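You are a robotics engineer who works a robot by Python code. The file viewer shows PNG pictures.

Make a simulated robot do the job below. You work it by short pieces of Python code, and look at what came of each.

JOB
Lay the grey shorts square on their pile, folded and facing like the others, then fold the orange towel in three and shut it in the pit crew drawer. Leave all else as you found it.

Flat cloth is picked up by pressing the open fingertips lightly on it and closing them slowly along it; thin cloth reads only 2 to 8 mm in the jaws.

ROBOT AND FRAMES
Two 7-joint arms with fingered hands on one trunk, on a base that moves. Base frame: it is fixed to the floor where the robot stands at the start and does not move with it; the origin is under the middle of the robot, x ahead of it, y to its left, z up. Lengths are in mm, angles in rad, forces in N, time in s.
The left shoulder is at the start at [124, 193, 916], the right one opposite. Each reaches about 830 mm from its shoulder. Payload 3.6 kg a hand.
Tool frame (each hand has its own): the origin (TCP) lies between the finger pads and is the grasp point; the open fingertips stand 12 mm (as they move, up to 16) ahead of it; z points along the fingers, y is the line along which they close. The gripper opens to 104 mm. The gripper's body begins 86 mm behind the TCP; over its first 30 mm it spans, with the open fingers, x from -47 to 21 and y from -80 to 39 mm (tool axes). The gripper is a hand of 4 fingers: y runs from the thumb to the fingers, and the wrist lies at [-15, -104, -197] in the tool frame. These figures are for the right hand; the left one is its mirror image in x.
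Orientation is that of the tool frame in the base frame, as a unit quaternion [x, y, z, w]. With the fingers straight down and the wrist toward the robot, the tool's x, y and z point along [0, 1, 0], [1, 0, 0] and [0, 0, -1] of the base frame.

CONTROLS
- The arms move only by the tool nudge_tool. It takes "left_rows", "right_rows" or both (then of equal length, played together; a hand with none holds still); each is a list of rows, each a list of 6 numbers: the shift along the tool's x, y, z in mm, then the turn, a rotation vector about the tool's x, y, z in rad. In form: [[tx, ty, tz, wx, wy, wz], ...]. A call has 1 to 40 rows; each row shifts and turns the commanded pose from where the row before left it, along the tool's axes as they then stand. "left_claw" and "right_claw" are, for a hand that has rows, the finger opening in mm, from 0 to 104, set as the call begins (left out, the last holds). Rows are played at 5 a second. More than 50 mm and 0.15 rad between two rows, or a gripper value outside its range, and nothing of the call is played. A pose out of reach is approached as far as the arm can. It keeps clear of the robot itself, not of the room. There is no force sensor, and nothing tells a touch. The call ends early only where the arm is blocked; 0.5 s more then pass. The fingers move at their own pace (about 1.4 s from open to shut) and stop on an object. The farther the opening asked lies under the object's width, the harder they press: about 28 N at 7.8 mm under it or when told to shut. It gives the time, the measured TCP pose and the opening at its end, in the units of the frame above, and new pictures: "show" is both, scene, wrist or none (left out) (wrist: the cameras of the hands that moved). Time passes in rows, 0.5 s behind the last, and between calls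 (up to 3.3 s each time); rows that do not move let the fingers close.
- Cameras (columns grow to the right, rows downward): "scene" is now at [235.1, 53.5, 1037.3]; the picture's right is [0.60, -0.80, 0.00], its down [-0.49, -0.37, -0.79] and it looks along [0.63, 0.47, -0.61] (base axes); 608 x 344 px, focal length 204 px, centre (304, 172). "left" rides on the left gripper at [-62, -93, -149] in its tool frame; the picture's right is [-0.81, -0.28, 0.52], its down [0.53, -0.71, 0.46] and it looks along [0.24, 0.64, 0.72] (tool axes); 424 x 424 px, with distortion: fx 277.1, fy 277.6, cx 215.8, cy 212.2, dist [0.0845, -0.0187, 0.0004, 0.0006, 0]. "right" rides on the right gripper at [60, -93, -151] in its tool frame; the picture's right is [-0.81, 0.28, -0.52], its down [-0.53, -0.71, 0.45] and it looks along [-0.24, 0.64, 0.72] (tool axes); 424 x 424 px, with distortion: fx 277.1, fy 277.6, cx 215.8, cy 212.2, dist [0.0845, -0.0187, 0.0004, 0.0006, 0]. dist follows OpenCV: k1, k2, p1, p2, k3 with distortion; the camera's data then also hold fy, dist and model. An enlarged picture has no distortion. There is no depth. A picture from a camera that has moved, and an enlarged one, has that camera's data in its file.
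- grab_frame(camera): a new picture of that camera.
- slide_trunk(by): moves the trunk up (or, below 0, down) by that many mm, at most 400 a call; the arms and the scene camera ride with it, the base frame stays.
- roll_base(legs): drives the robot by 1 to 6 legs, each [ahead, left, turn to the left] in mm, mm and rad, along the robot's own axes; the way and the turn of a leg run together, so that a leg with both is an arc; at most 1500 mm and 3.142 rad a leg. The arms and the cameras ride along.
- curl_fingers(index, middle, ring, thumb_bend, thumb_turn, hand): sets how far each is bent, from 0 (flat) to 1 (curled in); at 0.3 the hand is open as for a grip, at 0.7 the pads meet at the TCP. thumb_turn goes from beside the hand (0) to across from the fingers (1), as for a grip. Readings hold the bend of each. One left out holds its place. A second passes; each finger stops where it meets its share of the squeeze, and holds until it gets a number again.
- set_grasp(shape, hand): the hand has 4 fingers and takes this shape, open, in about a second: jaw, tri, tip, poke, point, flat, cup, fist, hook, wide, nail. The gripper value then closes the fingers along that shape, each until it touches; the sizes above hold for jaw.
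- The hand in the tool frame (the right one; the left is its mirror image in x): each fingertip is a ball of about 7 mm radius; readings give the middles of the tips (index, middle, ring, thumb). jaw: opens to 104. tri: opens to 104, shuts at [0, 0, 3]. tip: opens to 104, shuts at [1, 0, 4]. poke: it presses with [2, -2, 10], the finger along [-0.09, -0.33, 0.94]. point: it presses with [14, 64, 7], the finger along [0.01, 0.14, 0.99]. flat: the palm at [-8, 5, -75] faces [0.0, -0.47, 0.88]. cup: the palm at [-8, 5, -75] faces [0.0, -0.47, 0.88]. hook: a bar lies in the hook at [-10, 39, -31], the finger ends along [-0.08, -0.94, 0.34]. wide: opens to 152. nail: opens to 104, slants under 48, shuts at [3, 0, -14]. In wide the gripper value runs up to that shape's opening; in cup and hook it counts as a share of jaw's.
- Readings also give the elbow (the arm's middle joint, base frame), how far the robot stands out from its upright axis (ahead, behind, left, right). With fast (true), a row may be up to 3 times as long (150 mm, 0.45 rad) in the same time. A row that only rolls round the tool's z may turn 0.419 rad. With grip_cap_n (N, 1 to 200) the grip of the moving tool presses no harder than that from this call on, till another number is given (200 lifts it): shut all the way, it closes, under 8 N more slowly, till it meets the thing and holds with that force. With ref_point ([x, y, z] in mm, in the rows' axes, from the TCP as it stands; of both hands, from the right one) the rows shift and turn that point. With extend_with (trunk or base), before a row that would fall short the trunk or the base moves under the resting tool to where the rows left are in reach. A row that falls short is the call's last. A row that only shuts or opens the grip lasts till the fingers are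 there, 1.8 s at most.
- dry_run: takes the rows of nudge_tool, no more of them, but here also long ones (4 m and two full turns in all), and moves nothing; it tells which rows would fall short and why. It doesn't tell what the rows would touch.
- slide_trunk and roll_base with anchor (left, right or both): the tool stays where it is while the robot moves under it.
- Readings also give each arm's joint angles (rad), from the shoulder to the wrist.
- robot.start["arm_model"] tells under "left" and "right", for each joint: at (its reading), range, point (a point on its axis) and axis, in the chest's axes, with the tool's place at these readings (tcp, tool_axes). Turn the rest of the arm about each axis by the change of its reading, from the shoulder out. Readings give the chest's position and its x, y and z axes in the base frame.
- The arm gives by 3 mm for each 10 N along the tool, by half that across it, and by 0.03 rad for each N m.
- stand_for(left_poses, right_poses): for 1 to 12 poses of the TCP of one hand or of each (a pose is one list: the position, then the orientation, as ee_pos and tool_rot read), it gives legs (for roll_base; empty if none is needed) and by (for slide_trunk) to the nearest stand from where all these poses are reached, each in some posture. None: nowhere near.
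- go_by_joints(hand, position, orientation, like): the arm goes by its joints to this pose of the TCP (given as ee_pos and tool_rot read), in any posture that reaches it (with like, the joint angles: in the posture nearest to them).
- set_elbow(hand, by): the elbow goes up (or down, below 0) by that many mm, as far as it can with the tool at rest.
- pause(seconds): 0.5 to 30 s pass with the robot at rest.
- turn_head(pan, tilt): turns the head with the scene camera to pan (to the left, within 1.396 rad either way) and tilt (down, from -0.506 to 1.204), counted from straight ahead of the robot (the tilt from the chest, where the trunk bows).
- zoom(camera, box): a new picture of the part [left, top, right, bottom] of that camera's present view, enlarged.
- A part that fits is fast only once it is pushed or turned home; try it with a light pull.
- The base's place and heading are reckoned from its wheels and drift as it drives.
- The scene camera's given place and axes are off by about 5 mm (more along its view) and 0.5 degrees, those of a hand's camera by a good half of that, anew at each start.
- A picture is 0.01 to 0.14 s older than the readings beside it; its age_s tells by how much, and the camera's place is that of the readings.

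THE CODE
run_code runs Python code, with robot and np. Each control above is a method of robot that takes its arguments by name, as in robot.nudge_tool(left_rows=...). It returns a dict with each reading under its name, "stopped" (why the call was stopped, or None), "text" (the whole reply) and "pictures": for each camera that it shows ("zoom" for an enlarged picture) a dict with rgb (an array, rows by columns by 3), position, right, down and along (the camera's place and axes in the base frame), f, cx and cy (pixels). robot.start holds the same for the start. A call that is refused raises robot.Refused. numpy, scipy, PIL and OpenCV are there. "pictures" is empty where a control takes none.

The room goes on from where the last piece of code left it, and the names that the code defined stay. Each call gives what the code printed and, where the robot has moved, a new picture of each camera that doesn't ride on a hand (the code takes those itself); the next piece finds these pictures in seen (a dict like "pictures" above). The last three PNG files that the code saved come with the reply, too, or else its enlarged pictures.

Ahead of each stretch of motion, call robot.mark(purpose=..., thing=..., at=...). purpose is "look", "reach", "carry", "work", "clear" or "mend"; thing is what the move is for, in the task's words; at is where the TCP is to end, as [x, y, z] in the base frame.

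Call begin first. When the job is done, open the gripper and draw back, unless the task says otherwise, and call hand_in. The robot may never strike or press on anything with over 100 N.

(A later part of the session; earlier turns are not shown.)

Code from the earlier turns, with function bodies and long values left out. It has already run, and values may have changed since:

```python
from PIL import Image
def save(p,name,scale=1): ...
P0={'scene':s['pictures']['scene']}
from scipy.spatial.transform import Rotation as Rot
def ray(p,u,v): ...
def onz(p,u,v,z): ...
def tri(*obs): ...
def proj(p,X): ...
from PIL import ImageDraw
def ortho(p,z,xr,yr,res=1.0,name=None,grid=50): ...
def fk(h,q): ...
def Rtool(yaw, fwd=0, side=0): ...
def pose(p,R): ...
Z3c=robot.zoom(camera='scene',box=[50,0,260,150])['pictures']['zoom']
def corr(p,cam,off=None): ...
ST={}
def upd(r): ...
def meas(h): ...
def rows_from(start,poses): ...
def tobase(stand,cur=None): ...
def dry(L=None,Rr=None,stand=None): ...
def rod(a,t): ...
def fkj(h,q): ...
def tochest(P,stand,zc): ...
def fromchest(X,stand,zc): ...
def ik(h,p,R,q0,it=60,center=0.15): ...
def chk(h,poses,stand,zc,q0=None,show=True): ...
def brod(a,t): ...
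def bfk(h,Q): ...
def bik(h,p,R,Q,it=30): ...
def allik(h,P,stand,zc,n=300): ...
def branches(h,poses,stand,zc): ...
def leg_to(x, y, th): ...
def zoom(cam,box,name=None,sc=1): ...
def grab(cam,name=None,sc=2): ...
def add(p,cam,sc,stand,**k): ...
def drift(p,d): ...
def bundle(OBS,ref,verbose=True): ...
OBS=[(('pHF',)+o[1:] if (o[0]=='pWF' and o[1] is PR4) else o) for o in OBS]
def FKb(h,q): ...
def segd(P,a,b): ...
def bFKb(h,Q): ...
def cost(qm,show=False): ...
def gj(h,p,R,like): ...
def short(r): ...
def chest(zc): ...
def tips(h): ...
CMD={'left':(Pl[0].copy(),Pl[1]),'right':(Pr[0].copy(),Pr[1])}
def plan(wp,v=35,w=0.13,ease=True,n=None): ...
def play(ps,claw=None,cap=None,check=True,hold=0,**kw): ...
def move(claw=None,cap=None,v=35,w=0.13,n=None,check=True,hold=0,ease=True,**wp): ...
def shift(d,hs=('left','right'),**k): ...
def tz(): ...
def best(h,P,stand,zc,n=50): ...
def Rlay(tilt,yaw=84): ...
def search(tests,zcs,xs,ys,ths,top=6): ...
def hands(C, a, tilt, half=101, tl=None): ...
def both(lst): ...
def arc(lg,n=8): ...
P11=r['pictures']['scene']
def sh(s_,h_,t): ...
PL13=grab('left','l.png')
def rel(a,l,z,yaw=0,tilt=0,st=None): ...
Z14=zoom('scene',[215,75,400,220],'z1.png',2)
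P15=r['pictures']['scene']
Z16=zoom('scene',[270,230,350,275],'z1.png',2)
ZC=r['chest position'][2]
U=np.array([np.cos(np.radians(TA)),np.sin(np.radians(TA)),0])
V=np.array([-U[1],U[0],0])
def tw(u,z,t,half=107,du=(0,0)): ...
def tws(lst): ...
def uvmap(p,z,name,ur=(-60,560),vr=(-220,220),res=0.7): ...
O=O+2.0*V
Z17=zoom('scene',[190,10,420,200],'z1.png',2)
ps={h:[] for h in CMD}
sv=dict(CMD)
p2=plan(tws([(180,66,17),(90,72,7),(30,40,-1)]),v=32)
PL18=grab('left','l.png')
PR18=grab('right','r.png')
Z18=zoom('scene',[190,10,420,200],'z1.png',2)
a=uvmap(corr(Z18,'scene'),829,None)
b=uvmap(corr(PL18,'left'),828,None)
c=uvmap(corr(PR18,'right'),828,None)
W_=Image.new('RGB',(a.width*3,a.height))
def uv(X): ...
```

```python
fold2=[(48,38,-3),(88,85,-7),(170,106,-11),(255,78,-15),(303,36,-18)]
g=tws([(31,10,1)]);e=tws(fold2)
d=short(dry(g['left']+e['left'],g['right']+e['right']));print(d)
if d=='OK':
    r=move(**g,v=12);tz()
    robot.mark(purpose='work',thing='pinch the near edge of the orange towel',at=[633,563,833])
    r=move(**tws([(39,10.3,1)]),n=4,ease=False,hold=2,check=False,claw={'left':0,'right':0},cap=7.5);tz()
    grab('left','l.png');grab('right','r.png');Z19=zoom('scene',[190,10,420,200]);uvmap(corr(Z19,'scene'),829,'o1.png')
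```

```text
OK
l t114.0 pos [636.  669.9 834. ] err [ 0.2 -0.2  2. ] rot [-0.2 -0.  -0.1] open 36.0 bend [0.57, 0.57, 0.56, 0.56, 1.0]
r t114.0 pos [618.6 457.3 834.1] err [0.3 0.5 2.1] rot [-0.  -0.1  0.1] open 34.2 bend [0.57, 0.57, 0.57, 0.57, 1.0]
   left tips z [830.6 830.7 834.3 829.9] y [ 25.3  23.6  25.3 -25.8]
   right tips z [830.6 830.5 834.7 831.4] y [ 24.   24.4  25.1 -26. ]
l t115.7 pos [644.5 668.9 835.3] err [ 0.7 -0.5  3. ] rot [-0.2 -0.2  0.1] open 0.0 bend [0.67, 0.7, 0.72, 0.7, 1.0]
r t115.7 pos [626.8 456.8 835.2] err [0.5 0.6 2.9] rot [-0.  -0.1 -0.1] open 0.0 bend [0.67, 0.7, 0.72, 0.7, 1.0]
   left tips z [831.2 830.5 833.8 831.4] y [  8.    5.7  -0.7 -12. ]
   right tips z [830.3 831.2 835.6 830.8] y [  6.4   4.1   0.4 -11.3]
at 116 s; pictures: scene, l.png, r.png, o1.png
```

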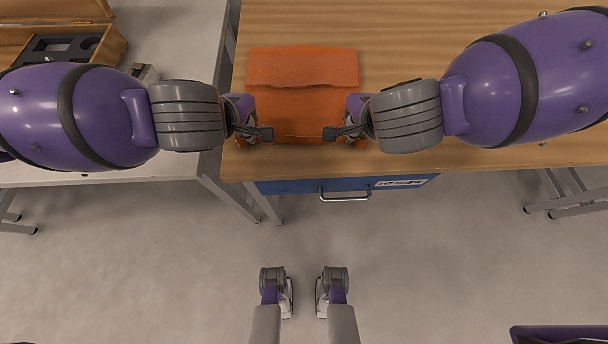

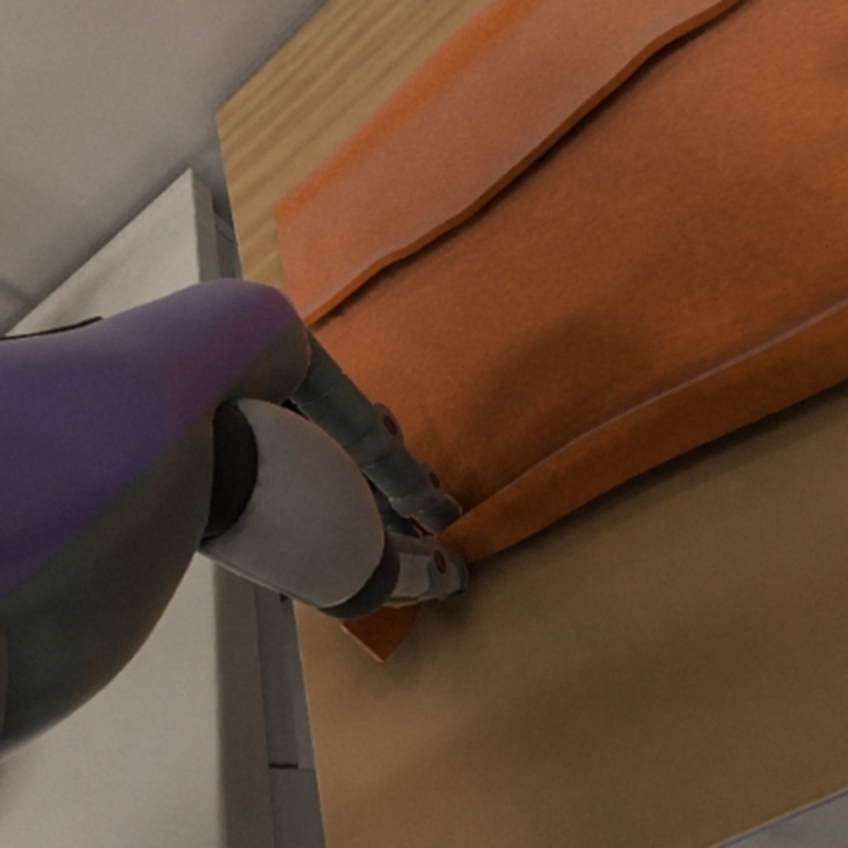

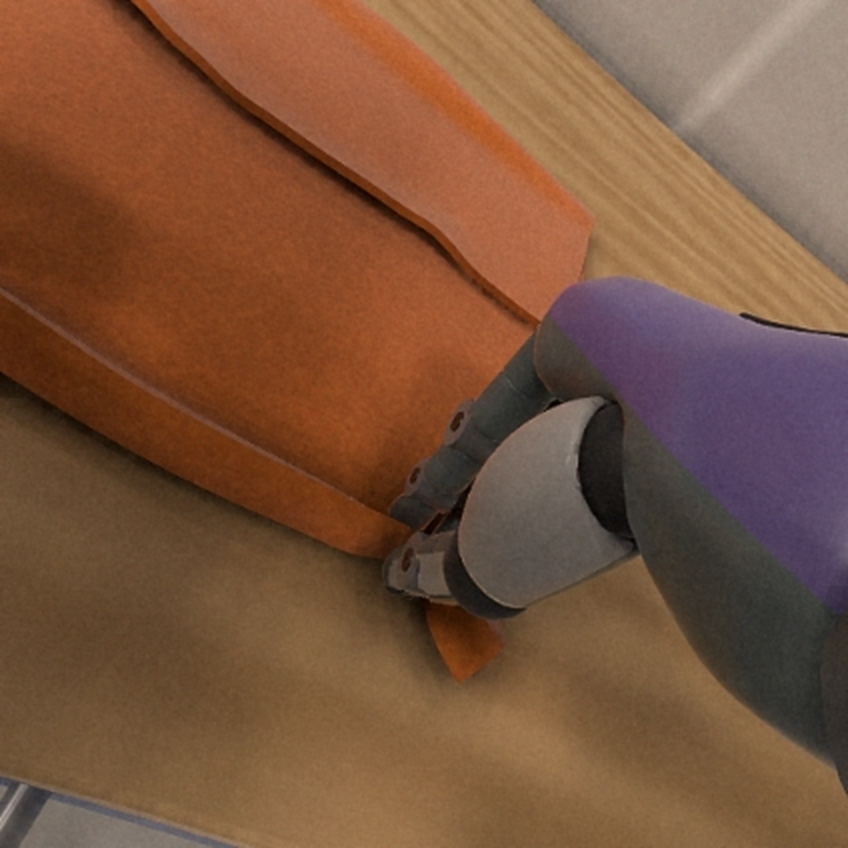

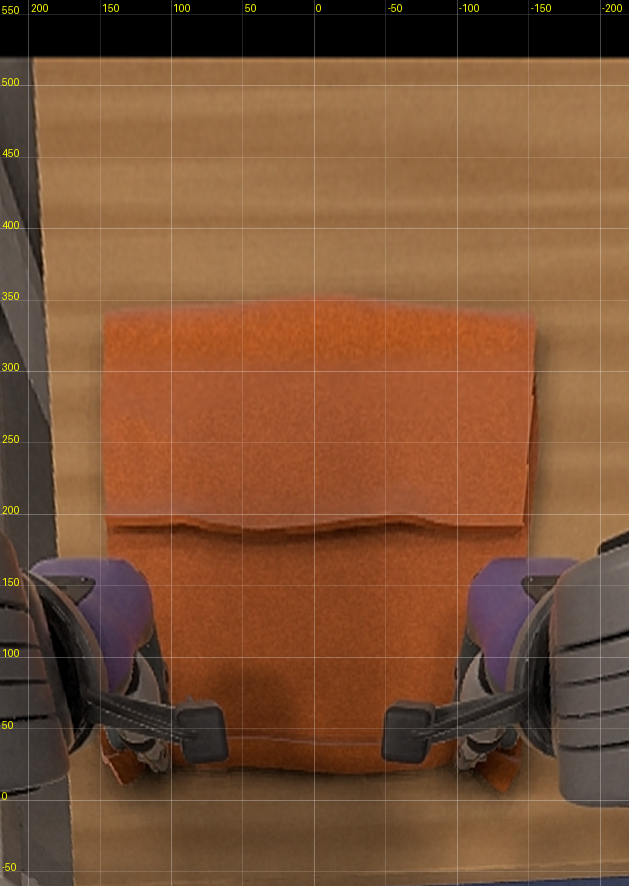

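```python
robot.mark(purpose='work',thing='fold the near third of the orange towel',at=[895,540,856])
O=O-1.5*V
ps=plan(tws([(52,38,-3),(92,85,-7),(172,106,-11),(255,78,-15),(300,35,-18)]),v=24,w=0.1)
ps={h:[CMD[h]]*2+ps[h] for h in ps}
r=play(ps,claw={'left':0,'right':0},cap=20);tz()
print(ST['left_elbow'],ST['right_elbow'],ST['left_joint angles'],ST['right_joint angles'])
grab('left','l.png');Z19=zoom('scene',[190,10,420,200],'z1.png',2);uvmap(corr(Z19,'scene'),831,'o1.png');0
```

```text
l t120.2 pos [903.8 646.6 856.6] err [ 0.   0.  -0.4] rot [-0.  -0.2 -0.1] open 0.0 bend [0.68, 0.7, 0.72, 0.7, 1.0]
r t120.2 pos [886.1 433.6 856.8] err [-0.2  0.3 -0.2] rot [ 0.2 -0.2  0.1] open 0.0 bend [0.68, 0.71, 0.72, 0.7, 1.0]
   left tips z [850.3 850.4 855.5 855.4] y [ 6.   4.9 -0.7 -9. ]
   right tips z [850.1 851.7 857.  856.2] y [  6.4   4.9   0.4 -10.2]
[614.0, 806.0, 1083.0] [580.0, 316.0, 1120.0] [1.927, 0.262, -1.356, 0.812, 1.159, -1.285, 0.552] [2.086, 0.264, -1.77, 0.826, 1.504, -1.126, 0.618]
at 120 s; pictures: scene, l.png, z1.png, o1.png
```

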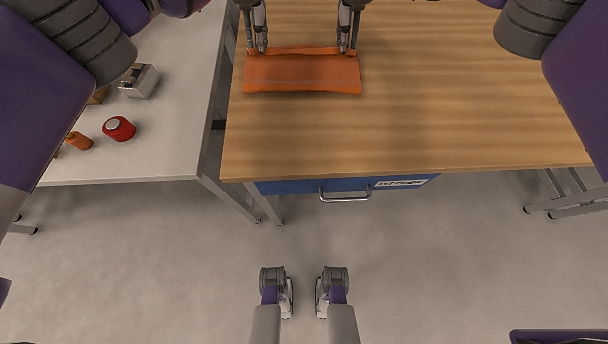

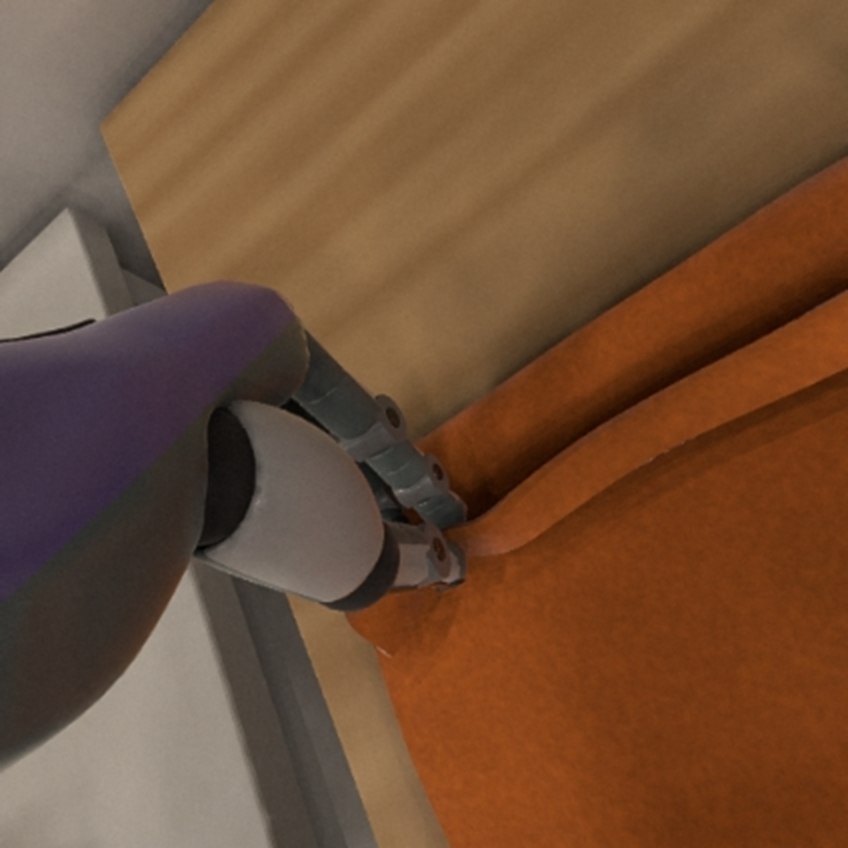

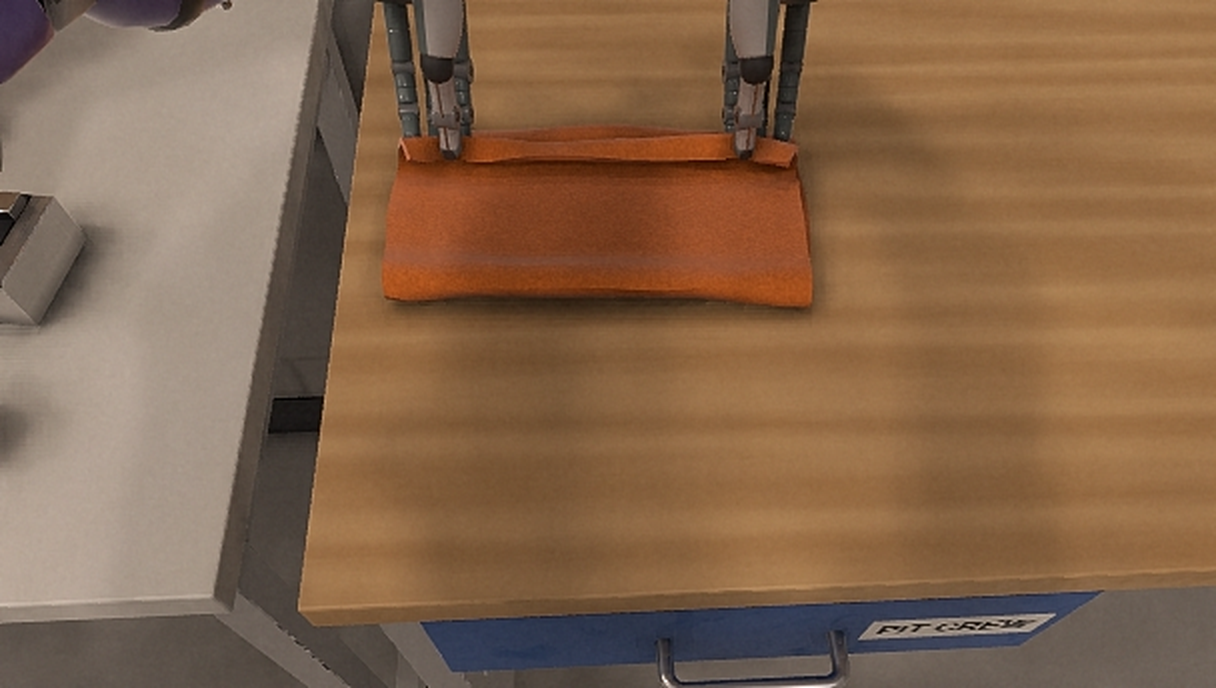

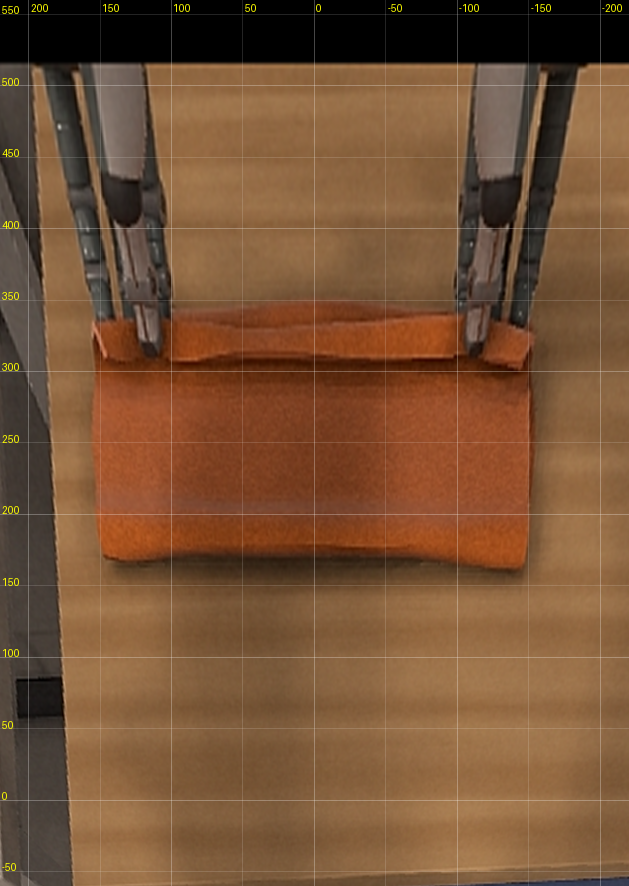

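```python
r=move(**tws([(309,32,-16,107,(-2,4))]),v=8,n=2)
robot.mark(purpose='clear',thing='orange towel',at=[915,540,900])
ps={h:[] for h in CMD}
for a in ((310,33,-15),(312,37,-13),(316,44,-11),(324,56,-7),(328,72,-3),(324,88,0),(318,96,2)):
    l_,r_=tw(*a,107,(-2,4));ps['left'].append(l_);ps['right'].append(r_)
r=play(ps,claw={'left':46,'right':46})
PL20=grab('left','l.png');PR20=grab('right');Z20=zoom('scene',[190,10,420,200],'z1.png',2);uvmap(corr(Z20,'scene'),833,'o1.png');0
```

```text
l t121.0 pos [910.6 646.1 853.6] err [-0.2  0.1 -0.4] rot [0.1 0.2 0. ] open 0.0 bend [0.68, 0.7, 0.72, 0.7, 1.0]
r t121.0 pos [899.4 432.8 853. ] err [ 0.2  0.6 -1. ] rot [ 0.3  0.1 -0.1] open 0.0 bend [0.68, 0.71, 0.72, 0.7, 1.0]
l t122.9 pos [920.  645.8 917.8] err [ 0.3  0.6 -0.2] rot [-0.  -0.   0.1] open 45.6 bend [0.52, 0.52, 0.52, 0.52, 1.0]
r t122.9 pos [908.  431.7 917.9] err [-0.2  0.2 -0.1] rot [-0.1  0.1 -0.1] open 46.8 bend [0.53, 0.52, 0.52, 0.51, 1.0]
at 123 s; pictures: scene, l.png, z1.png, o1.png
```

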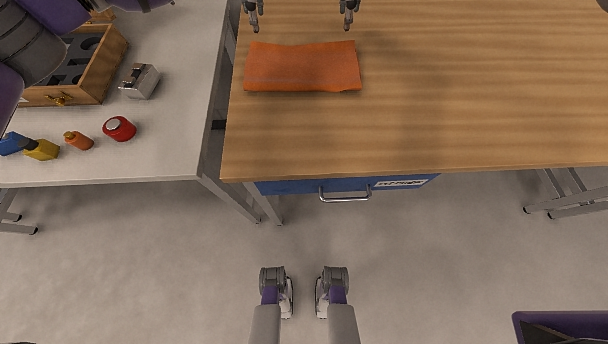

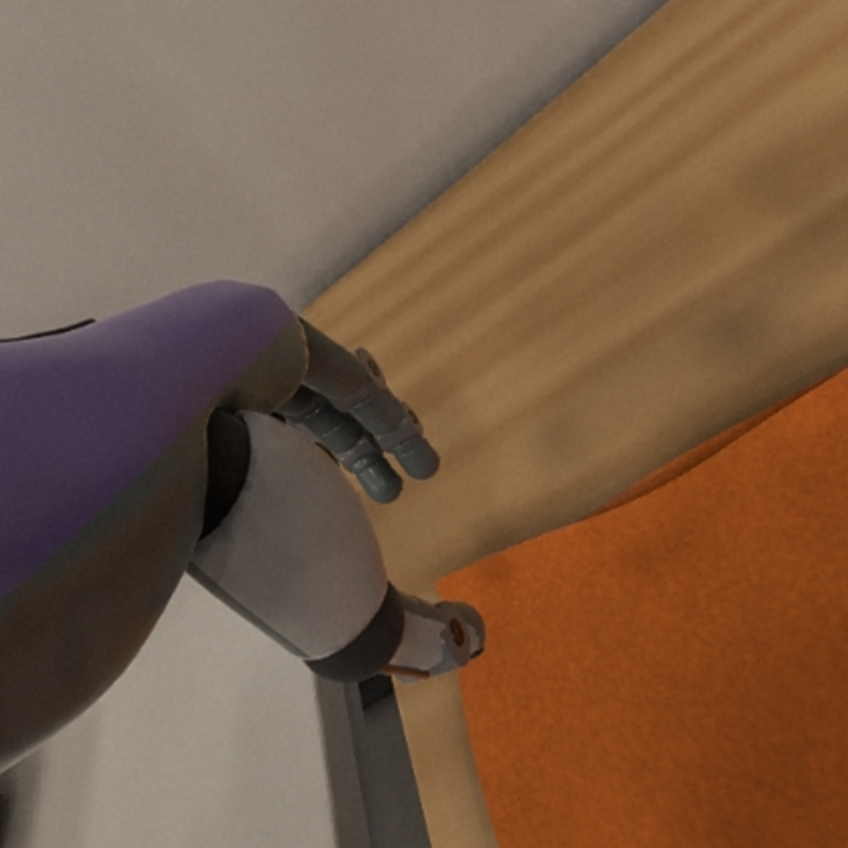

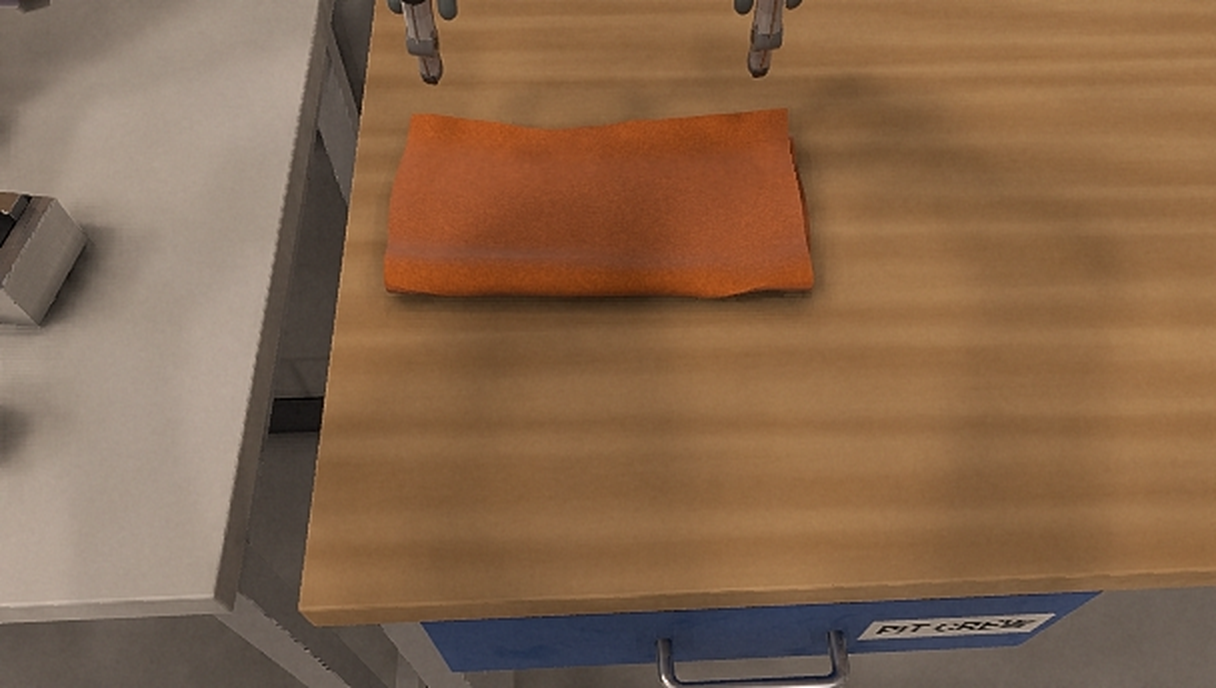

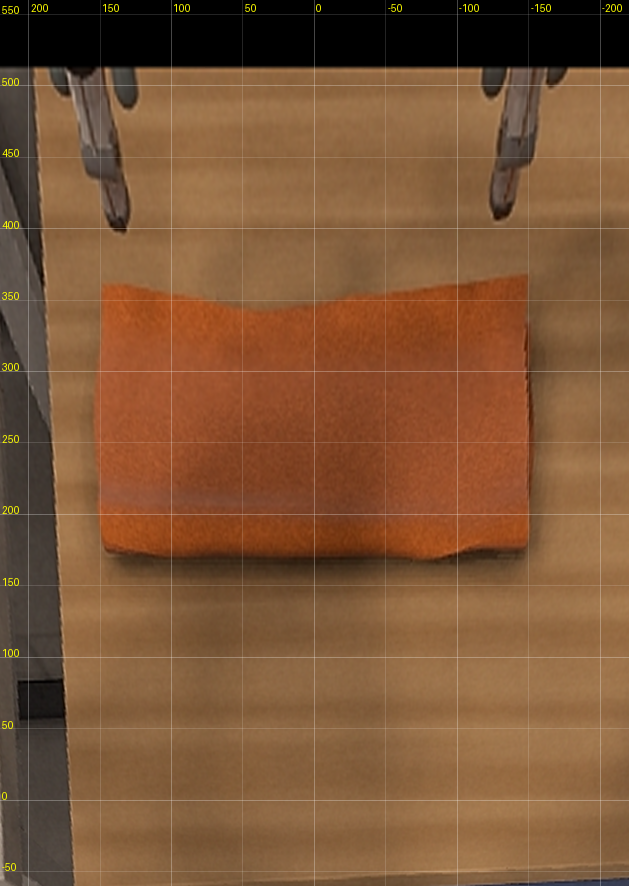

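```python
Z21=zoom('scene',[310,175,385,215],'z1.png',2);Z22=zoom('scene',[215,150,455,215],'z2.png',2)
save(Z3c,'z3.png',2)
print('flap FL',uv(tri((corr(Z20,'scene'),412/2,115/2),(corr(PL20,'left'),437/2,580/2))[0]))
```

```text
flap FL [343.5 144.2 844. ]
at 123 s; pictures: z1.png, z2.png, z3.png
```

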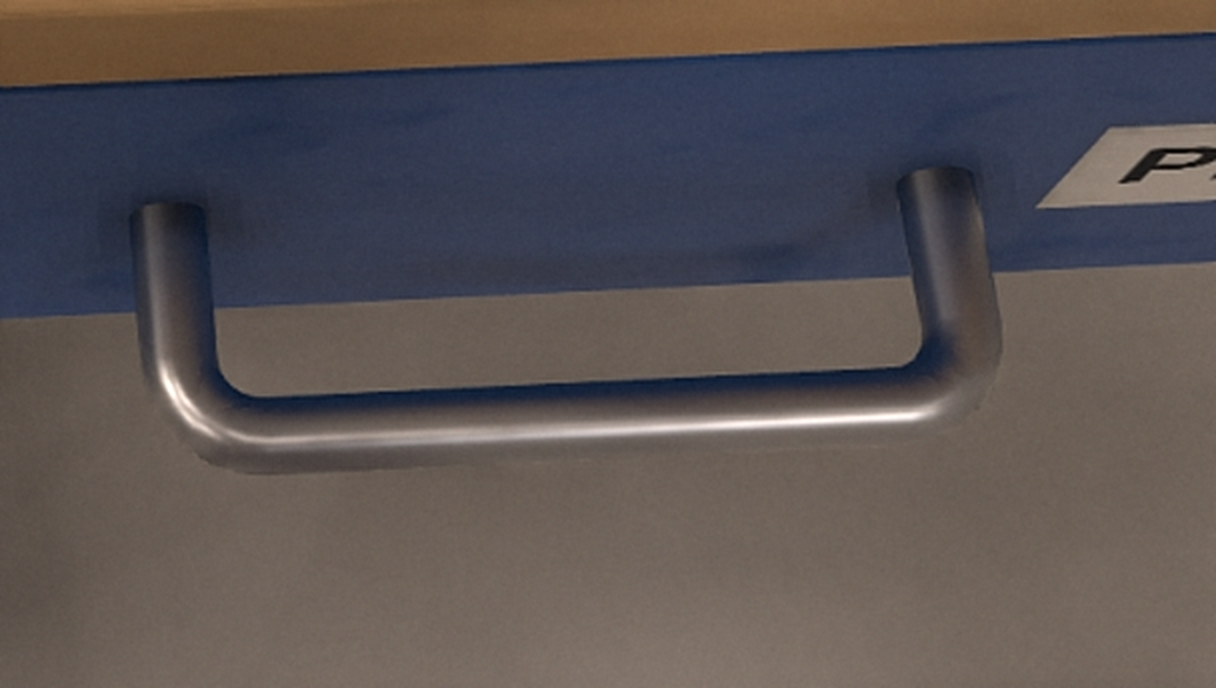

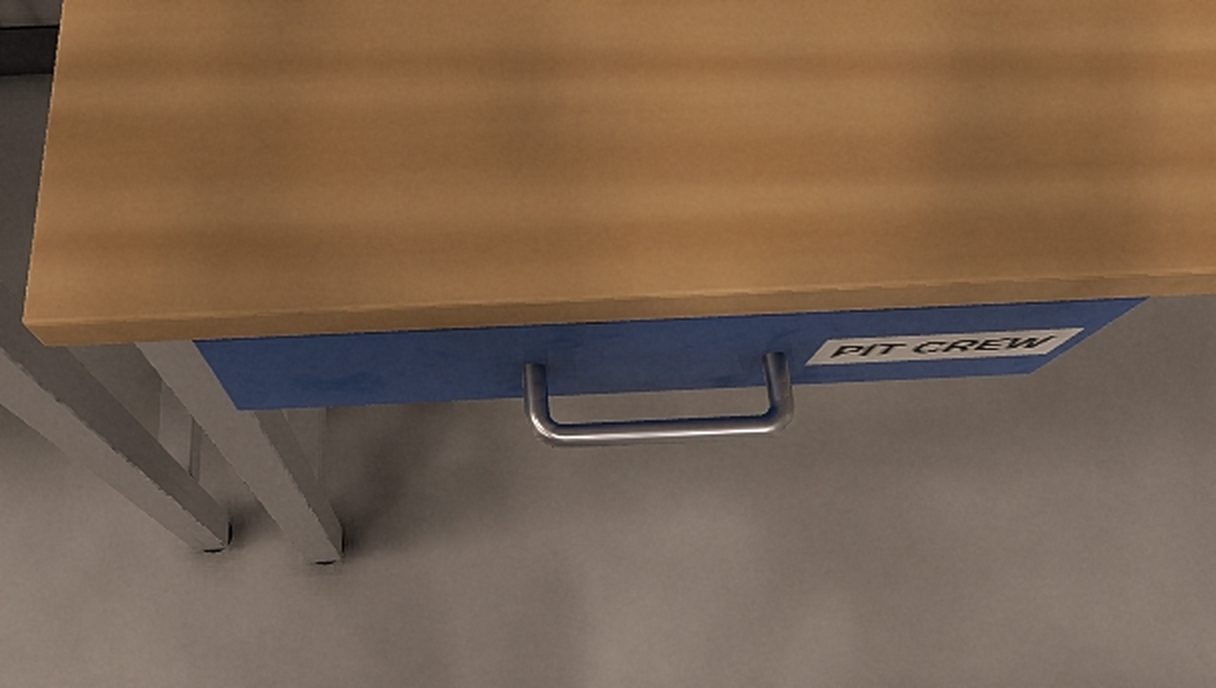

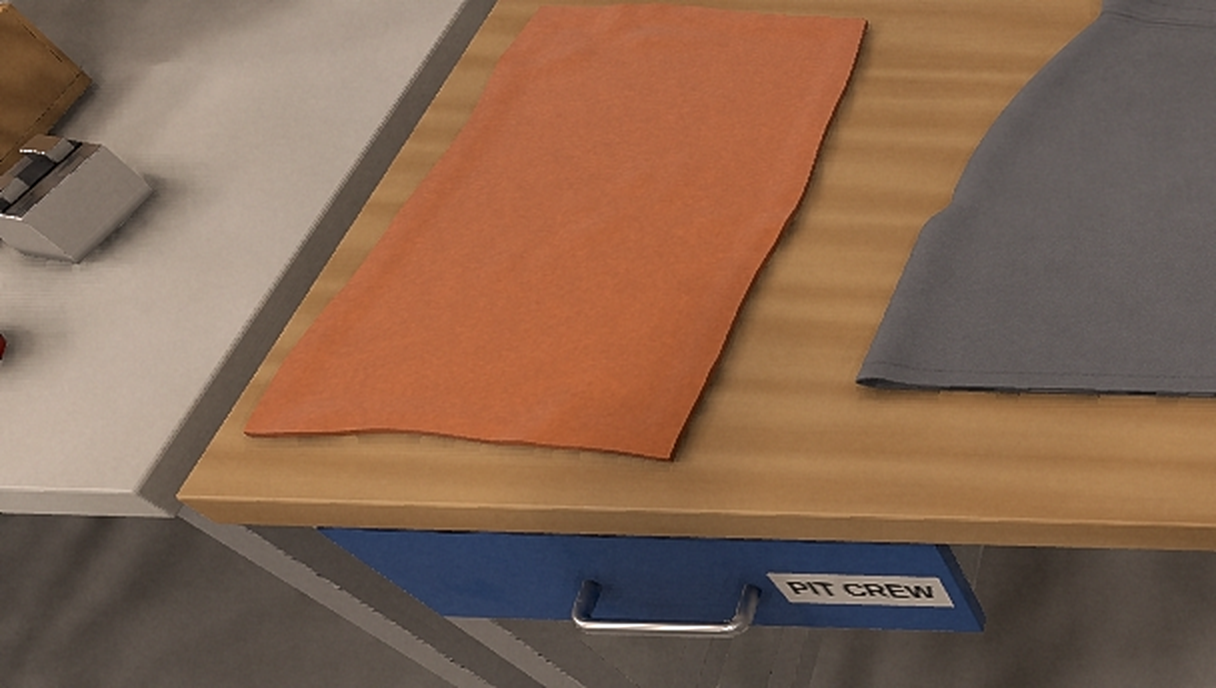

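```python
add(Z21,'scene',2,4,hL=(186,438),hR=(975,402),qL=(168,218),qR=(936,184),lTL=(1108,128),lBL=(1036,209))
add(Z16,'scene',2,3,hL=(286,514),hR=(985,465),qL=(281,293),qR=(966,243))
add(Z3c,'scene',2,0,hL=(577,625),hR=(738,631),qL=(591,586),qR=(753,592),lTL=(767,572),lBL=(786,604),lTR=(939,578),lBR=(955,608),dBL=(440,616),dBR=(979,631),TC=(178,496),TCb=(214,524),tNR=(672,457),tNL=(245,432))
add(Z22,'scene',2,4,lTL=(828,340),lBL=(805,366),lTR=(1085,327),lBR=(1047,354),dBL=(238,410),dBR=(1030,373),TC=(23,319),TCb=(46,346))
add(P0['left'],'left',2,0,lTL=(558,409),lBL=(576,433),lTR=(730,311),lBR=(738,342))
add(P0['scene'],'scene',2,0,lTL=(554,302),lBL=(555,324),lTR=(632,334),lBR=(632,362),TC=(391,193))
add(P15,'scene',1,3,TC=(188,254.5))
LM=bundle(OBS,4,False)
for k in('hL','hR','qL','qR','lTL','lBL','lTR','lBR','dBL','dBR','TC','TCb'):print(k,LM[k].round(1))
c=corr(Z21,'scene');print('bar dia',np.linalg.norm(LM['hL']-c['position'])*38/c['f'])
c=corr(Z22,'scene');a,b=onz(c,23/2,319/2,822),onz(c,1210/2,273/2,822);print(a,b,np.degrees(np.arctan2(*(a-b)[[0,1]])))
c=corr(seen['scene'],'scene');b=onz(c,588,163,822);print(b,np.degrees(np.arctan2(*(a-b)[[0,1]])))
```

```text
scene [0.329 2.046 4.767] [-0.355  0.091  0.296]
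left [-3.261  0.024 -0.033] [ 0.125 -0.138  0.087]
right [ 0.145 -0.529 -3.274] [0.282 0.057 0.171]
drift 0 [-10.478   1.768   0.003]
drift 1 [-12.769  -0.711   0.007]
drift 2 [-4.694  4.641 -0.002]
drift 3 [-3.785  4.93  -0.007]
rms 0.9571182381199518
hL [511.9 524.3 731.6]
hR [506.9 404.7 732.5]
qL [546.7 522.9 732.7]
qR [542.5 402.4 731. ]
lTL [543.1 381.8 751.8]
lBL [541.5 382.4 717.4]
lTR [538.5 256.8 752.7]
lBR [538.1 256.3 716.2]
dBL [552.6 678.9 684.1]
dBR [540.  245.7 681.5]
TC [556.  742.9 818. ]
TCb [552.7 741.8 794.8]
bar dia 11.671357062410355
[554.416 741.645 822.   ] [534.581 243.709 822.   ] 2.2811450508411903
[523.536 -50.491 822.   ] 2.232483794039405
at 123 s; pictures: none, as the robot has not moved
```

```python
DA=-2.25;DU=np.array([np.cos(np.radians(DA)),np.sin(np.radians(DA)),0]);DV=np.array([-DU[1],DU[0],0]);HB=(LM['hL']+LM['hR'])/2
RH=Rlay(30,DA)
def hp(pull=0,back=0,H=None):
    H=HB if H is None else H
    return (H-pull*DU+RH@np.array([8,0,7-back]),RH)
for st in ([-40,590,-0.04],[-70,600,-0.04],[-40,640,-0.04],[0,680,-0.04]):
    c=ST['robot x, y, heading'];f=tobase(c,st);R0=f(meas('right'))
    path=[([470,440,900],Rlay(20,DA)),hp(0,70),hp(),hp(100),hp(200),hp(260),hp(280)]
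    print(st,short(dry(None,path,st)),[np.round(best('right',P,st,ZC,60)[2][3]) if best('right',P,st,ZC,60)[1] is not None else None for P in path[2::2]])
cl=corr(PL13,'left');cs=corr(Z14,'scene')
P14=corr(P11,'scene');st2=[276.6,-602.2,0.255]
def torel(X,st):return Rot.from_euler('z',-st[2]).apply(X-[st[0],st[1],0])
for a,b in (((708,250),(652,585)),((770,292),(694,585))):
    for b2 in ((652,585),(694,585),(524,585),(566,585)):
        X,e=tri((cl,a[0]/2,a[1]/2),(P14,b2[0]/2,b2[1]/2));print(a,b2,torel(X,st2).round(),e)
```

```text
[-40, 590, -0.04] OK [array([184., 224., 923.]), array([151., 196., 925.]), array([-213.,  373.,  929.])]
[-70, 600, -0.04] OK [array([163., 238., 926.]), array([111., 196., 929.]), array([-233.,  476.,  929.])]
[-40, 640, -0.04] OK [array([150., 247., 924.]), array([ 21., 213., 921.]), array([-122.,  255.,  931.])]
[0, 680, -0.04] OK [array([131., 262., 921.]), array([-20., 244., 950.]), array([-197.,  398.,  984.])]
(708, 250) (652, 585) [  20. -105.  446.] [28.8, 28.8]
(708, 250) (694, 585) [  50. -130.  593.] [0.5, 0.5]
(708, 250) (524, 585) [ 203.  -68. 1322.] [89.9, 89.9]
(708, 250) (566, 585) [ 146.  -53. 1047.] [86.6, 86.6]
(770, 292) (652, 585) [ 47. -68. 570.] [0.8, 0.8]
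(770, 292) (694, 585) [ 82. -95. 736.] [15.8, 15.8]
(770, 292) (524, 585) [134. -30. 995.] [92.1, 92.1]
(770, 292) (566, 585) [ 32.   7. 496.] [67.6, 67.6]
at 123 s; pictures: scene
```

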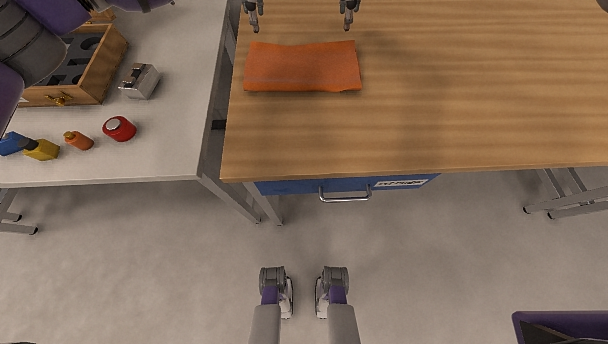

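```python
robot.mark(purpose='reach',thing='pit crew drawer handle',at=[509,464,732])
r=upd(robot.roll_base(legs=[leg_to(-35,600,-0.04)]));print(r['stopped'],r['time'],r['robot x, y, heading']);STAND=ST['robot x, y, heading']
for h in CMD:CMD[h]=meas(h);print(CMD[h][0])
Z23=zoom('scene',[225,60,425,140],'z1.png',2)
r=move(right=[([560,470,915],Rlay(12,DA)),([478,472,865],Rlay(24,DA)),hp(0,70)],v=32,claw={'right':26})
print(ST['right_elbow'],ST['right_joint angles'],ST['right_fingertips'])
PR23=grab('right','r.png');Z24=zoom('scene',[225,60,425,140],'z2.png',2)
```

```text
None 125.0 [-31.7, 598.7, -0.035]
[670.1 679.8 917.9]
[667.3 465.7 917.8]
r t128.2 pos [478.7 473.6 786.1] err [ 0.5 -0.1 -0.5] rot [0.1 0.3 0.2] open 25.6 bend [0.6, 0.6, 0.6, 0.6, 1.0]
[281.0, 218.0, 1056.0] [1.869, 0.663, -2.164, 2.115, -0.201, -1.463, 2.061] [[6.1, 19.7, 4.1], [-11.1, 19.9, 3.9], [-26.6, 21.3, 0.0], [-0.1, -20.8, 2.9]]
at 128 s; pictures: scene, z1.png, r.png, z2.png
```

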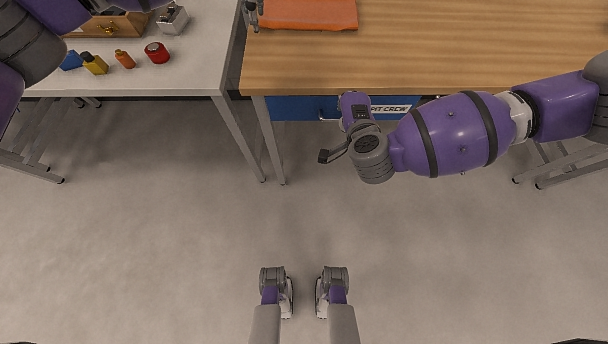

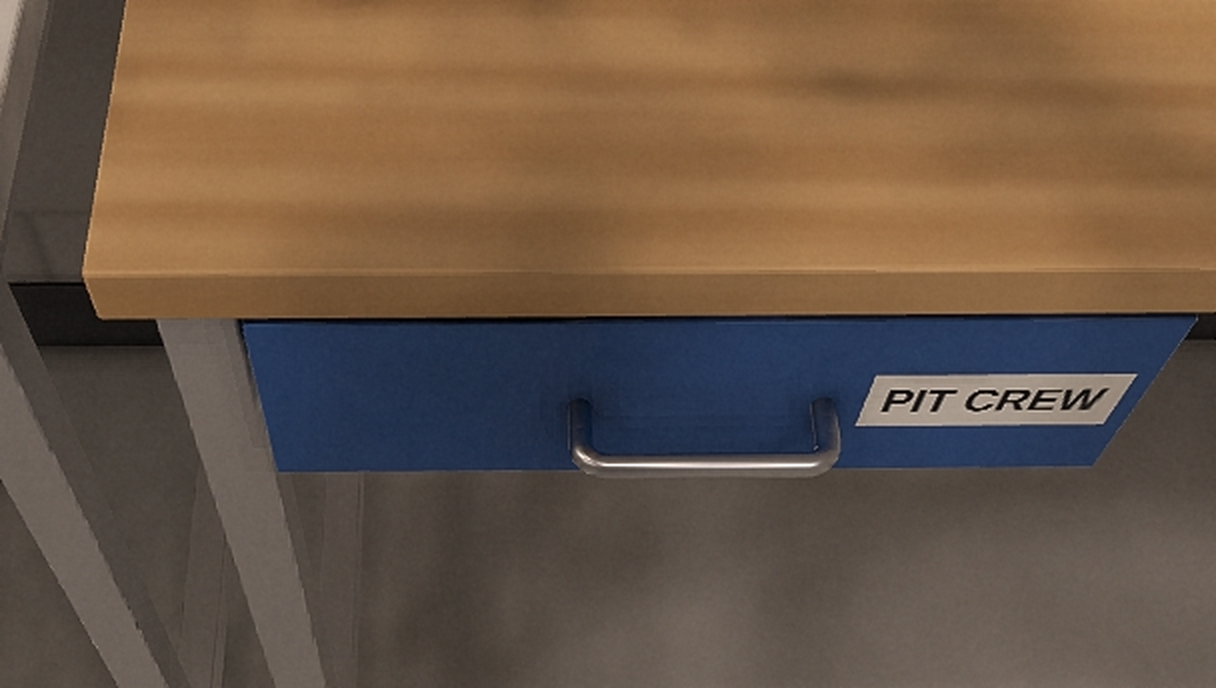

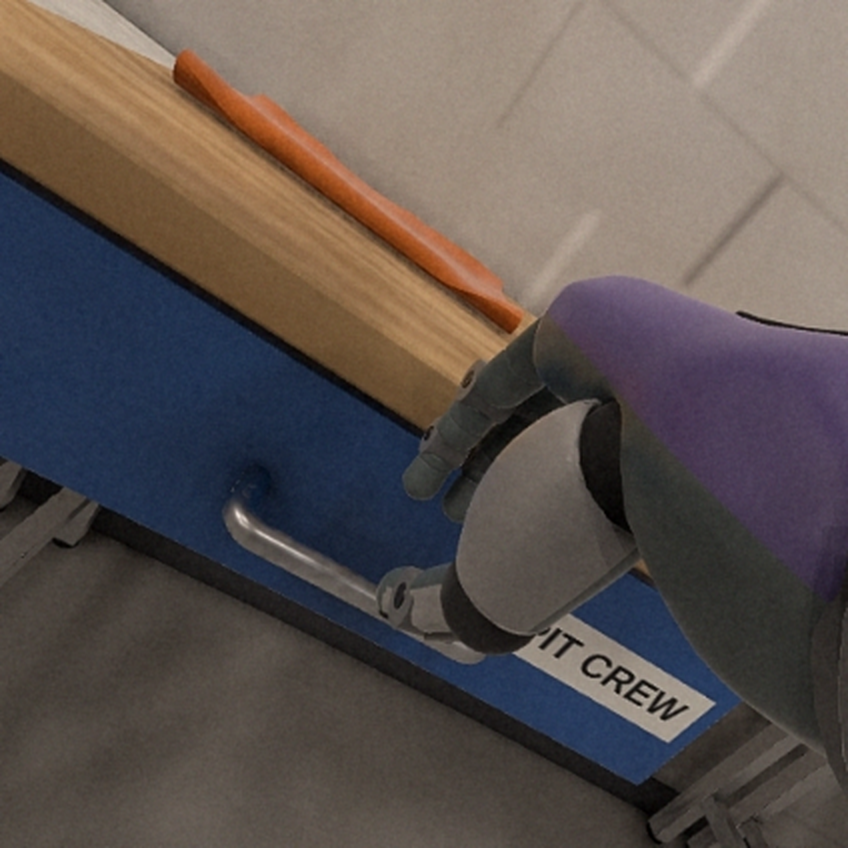

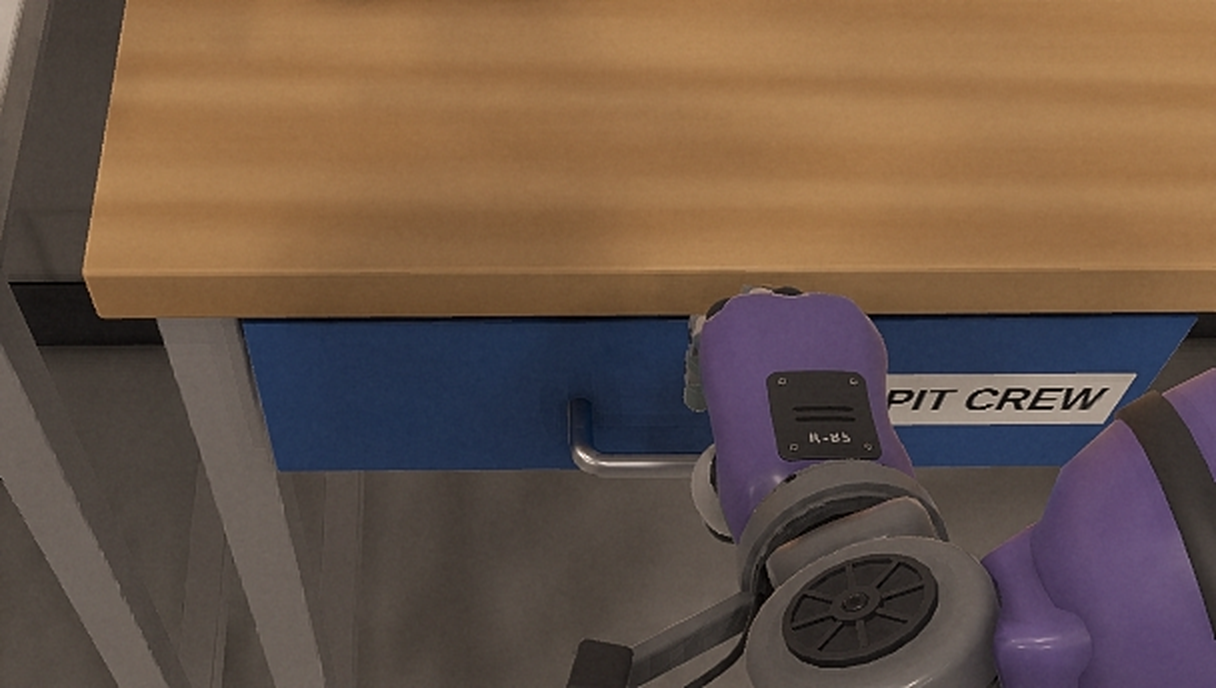

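```python
add(Z23,'scene',2,5,hL=(583,467),hR=(830,465),qL=(579,409),qR=(821,407),lTL=(875,376),lBL=(856,427),lTR=(1137,374),lBR=(1104,424),dBL=(279,471),dBR=(1093,465),TC=(83,272),TCb=(99,318),dTR=(1196,317))
add(PR23,'right',2,5,hL=(234,520),qL=(254,481),lTR=(716,703),lBR=(669,743),dBR=(638,785))
LM=bundle(OBS,5,False)
for k in('hL','hR','qL','qR','lBR','dBL','dBR','TC','TCb'):print(k,LM[k].round(1))
c=corr(Z23,'scene');a,b=onz(c,83/2,272/2,821),onz(c,1210/2,270/2,821);print(a,b,np.degrees(np.arctan2(*(a-b)[[0,1]])))
c=corr(PR23,'right');im=Image.fromarray(PR23['rgb']).resize((848,848));d=ImageDraw.Draw(im)
for X in np.linspace(LM['hL'],LM['hR'],12):
    u,v,_=proj(c,X)[0]*2;d.ellipse([u-2,v-2,u+2,v+2],fill='red')
im.save('r.png')
```

```text
scene [0.5   2.602 5.163] [-0.353  0.094  0.306]
left [-2.864  0.138  0.361] [ 0.104 -0.139  0.08 ]
right [-0.656 -0.527 -2.387] [0.263 0.097 0.149]
drift 0 [-10.965   2.456   0.004]
drift 1 [-12.726  -0.285   0.008]
drift 2 [-4.783  4.987 -0.001]
drift 3 [-3.697  5.613 -0.005]
drift 4 [0.099 0.62  0.001]
rms 0.9400155700607641
hL [510.8 525.2 731.8]
hR [506.1 405.8 731.7]
qL [546.3 524.3 729.3]
qR [541.8 403.8 730.4]
lBR [537.4 257.4 716. ]
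dBL [551.4 680.1 683.2]
dBR [539.1 246.7 680.9]
TC [554.8 744.3 817.3]
TCb [551.7 743.4 793.8]
[550.998 742.866 821.   ] [532.943 261.62  821.   ] 2.148559660858659
at 128 s; pictures: r.png
```

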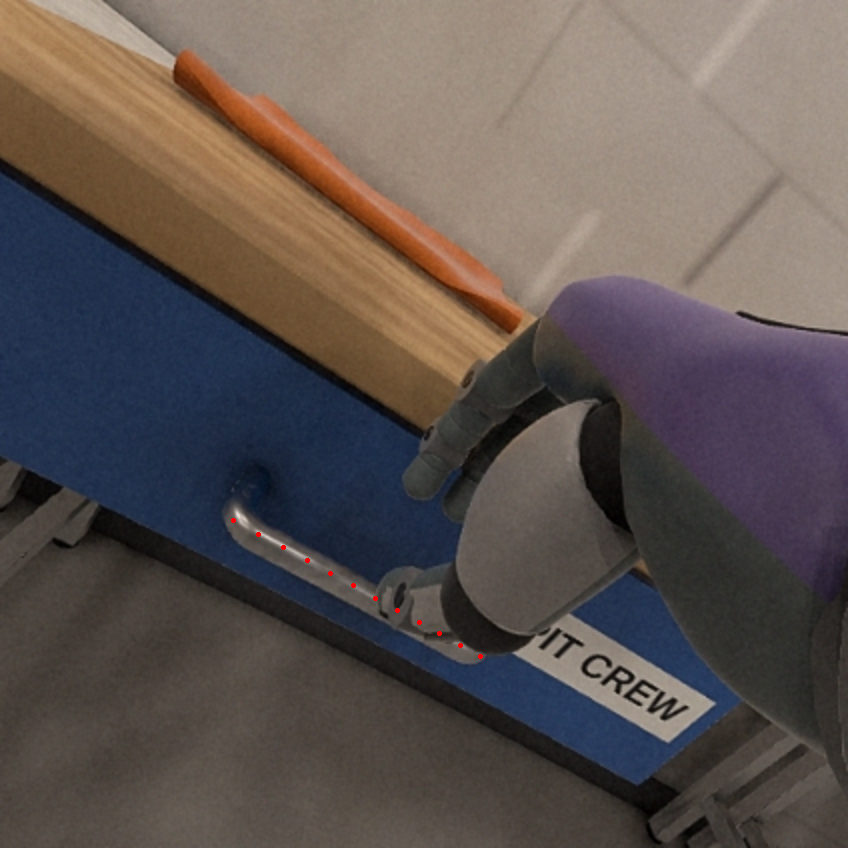

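```python
HB=(LM['hL']+LM['hR'])/2
r=move(right=[hp(0,0)],v=16)
if r and np.linalg.norm(meas('right')[0]-CMD['right'][0])<2.5:
    robot.mark(purpose='work',thing='pull the pit crew drawer open',at=[float(a) for a in hp(255)[0]])
    r=move(right=[hp(0,0)],n=1,hold=2,claw={'right':0},cap=20,check=False);print(ST['right_fingertips'])
    r=move(right=[hp(10,0)],n=2,check=False);print(ST['right_fingertips'])
grab('right','r.png');zoom('scene',[225,60,425,140],'z2.png',2);0
```

```text
r t129.9 pos [511.3 473.5 725.9] err [-1.   0.1  0.2] rot [0.1 0.2 0.1] open 25.0 bend [0.6, 0.62, 0.6, 0.6, 1.0]
r t131.8 pos [513.1 473.5 723.3] err [ 0.8  0.1 -2.4] rot [0.1 0.3 0.3] open 0.0 bend [0.7, 0.72, 0.7, 0.69, 1.0]
[[3.7, 4.7, 3.8], [-10.5, 2.3, 3.2], [-28.2, 5.8, 0.2], [0.5, -7.6, 1.8]]
r t132.7 pos [503.9 473.8 723.3] err [ 1.6  0.1 -2.4] rot [0.1 0.3 0.3] open 0.0 bend [0.7, 0.72, 0.7, 0.69, 1.0]
[[3.7, 4.7, 3.8], [-11.2, 1.0, 2.9], [-28.2, 5.8, 0.2], [0.2, -6.7, 1.3]]
at 133 s; pictures: scene, r.png, z2.png
```

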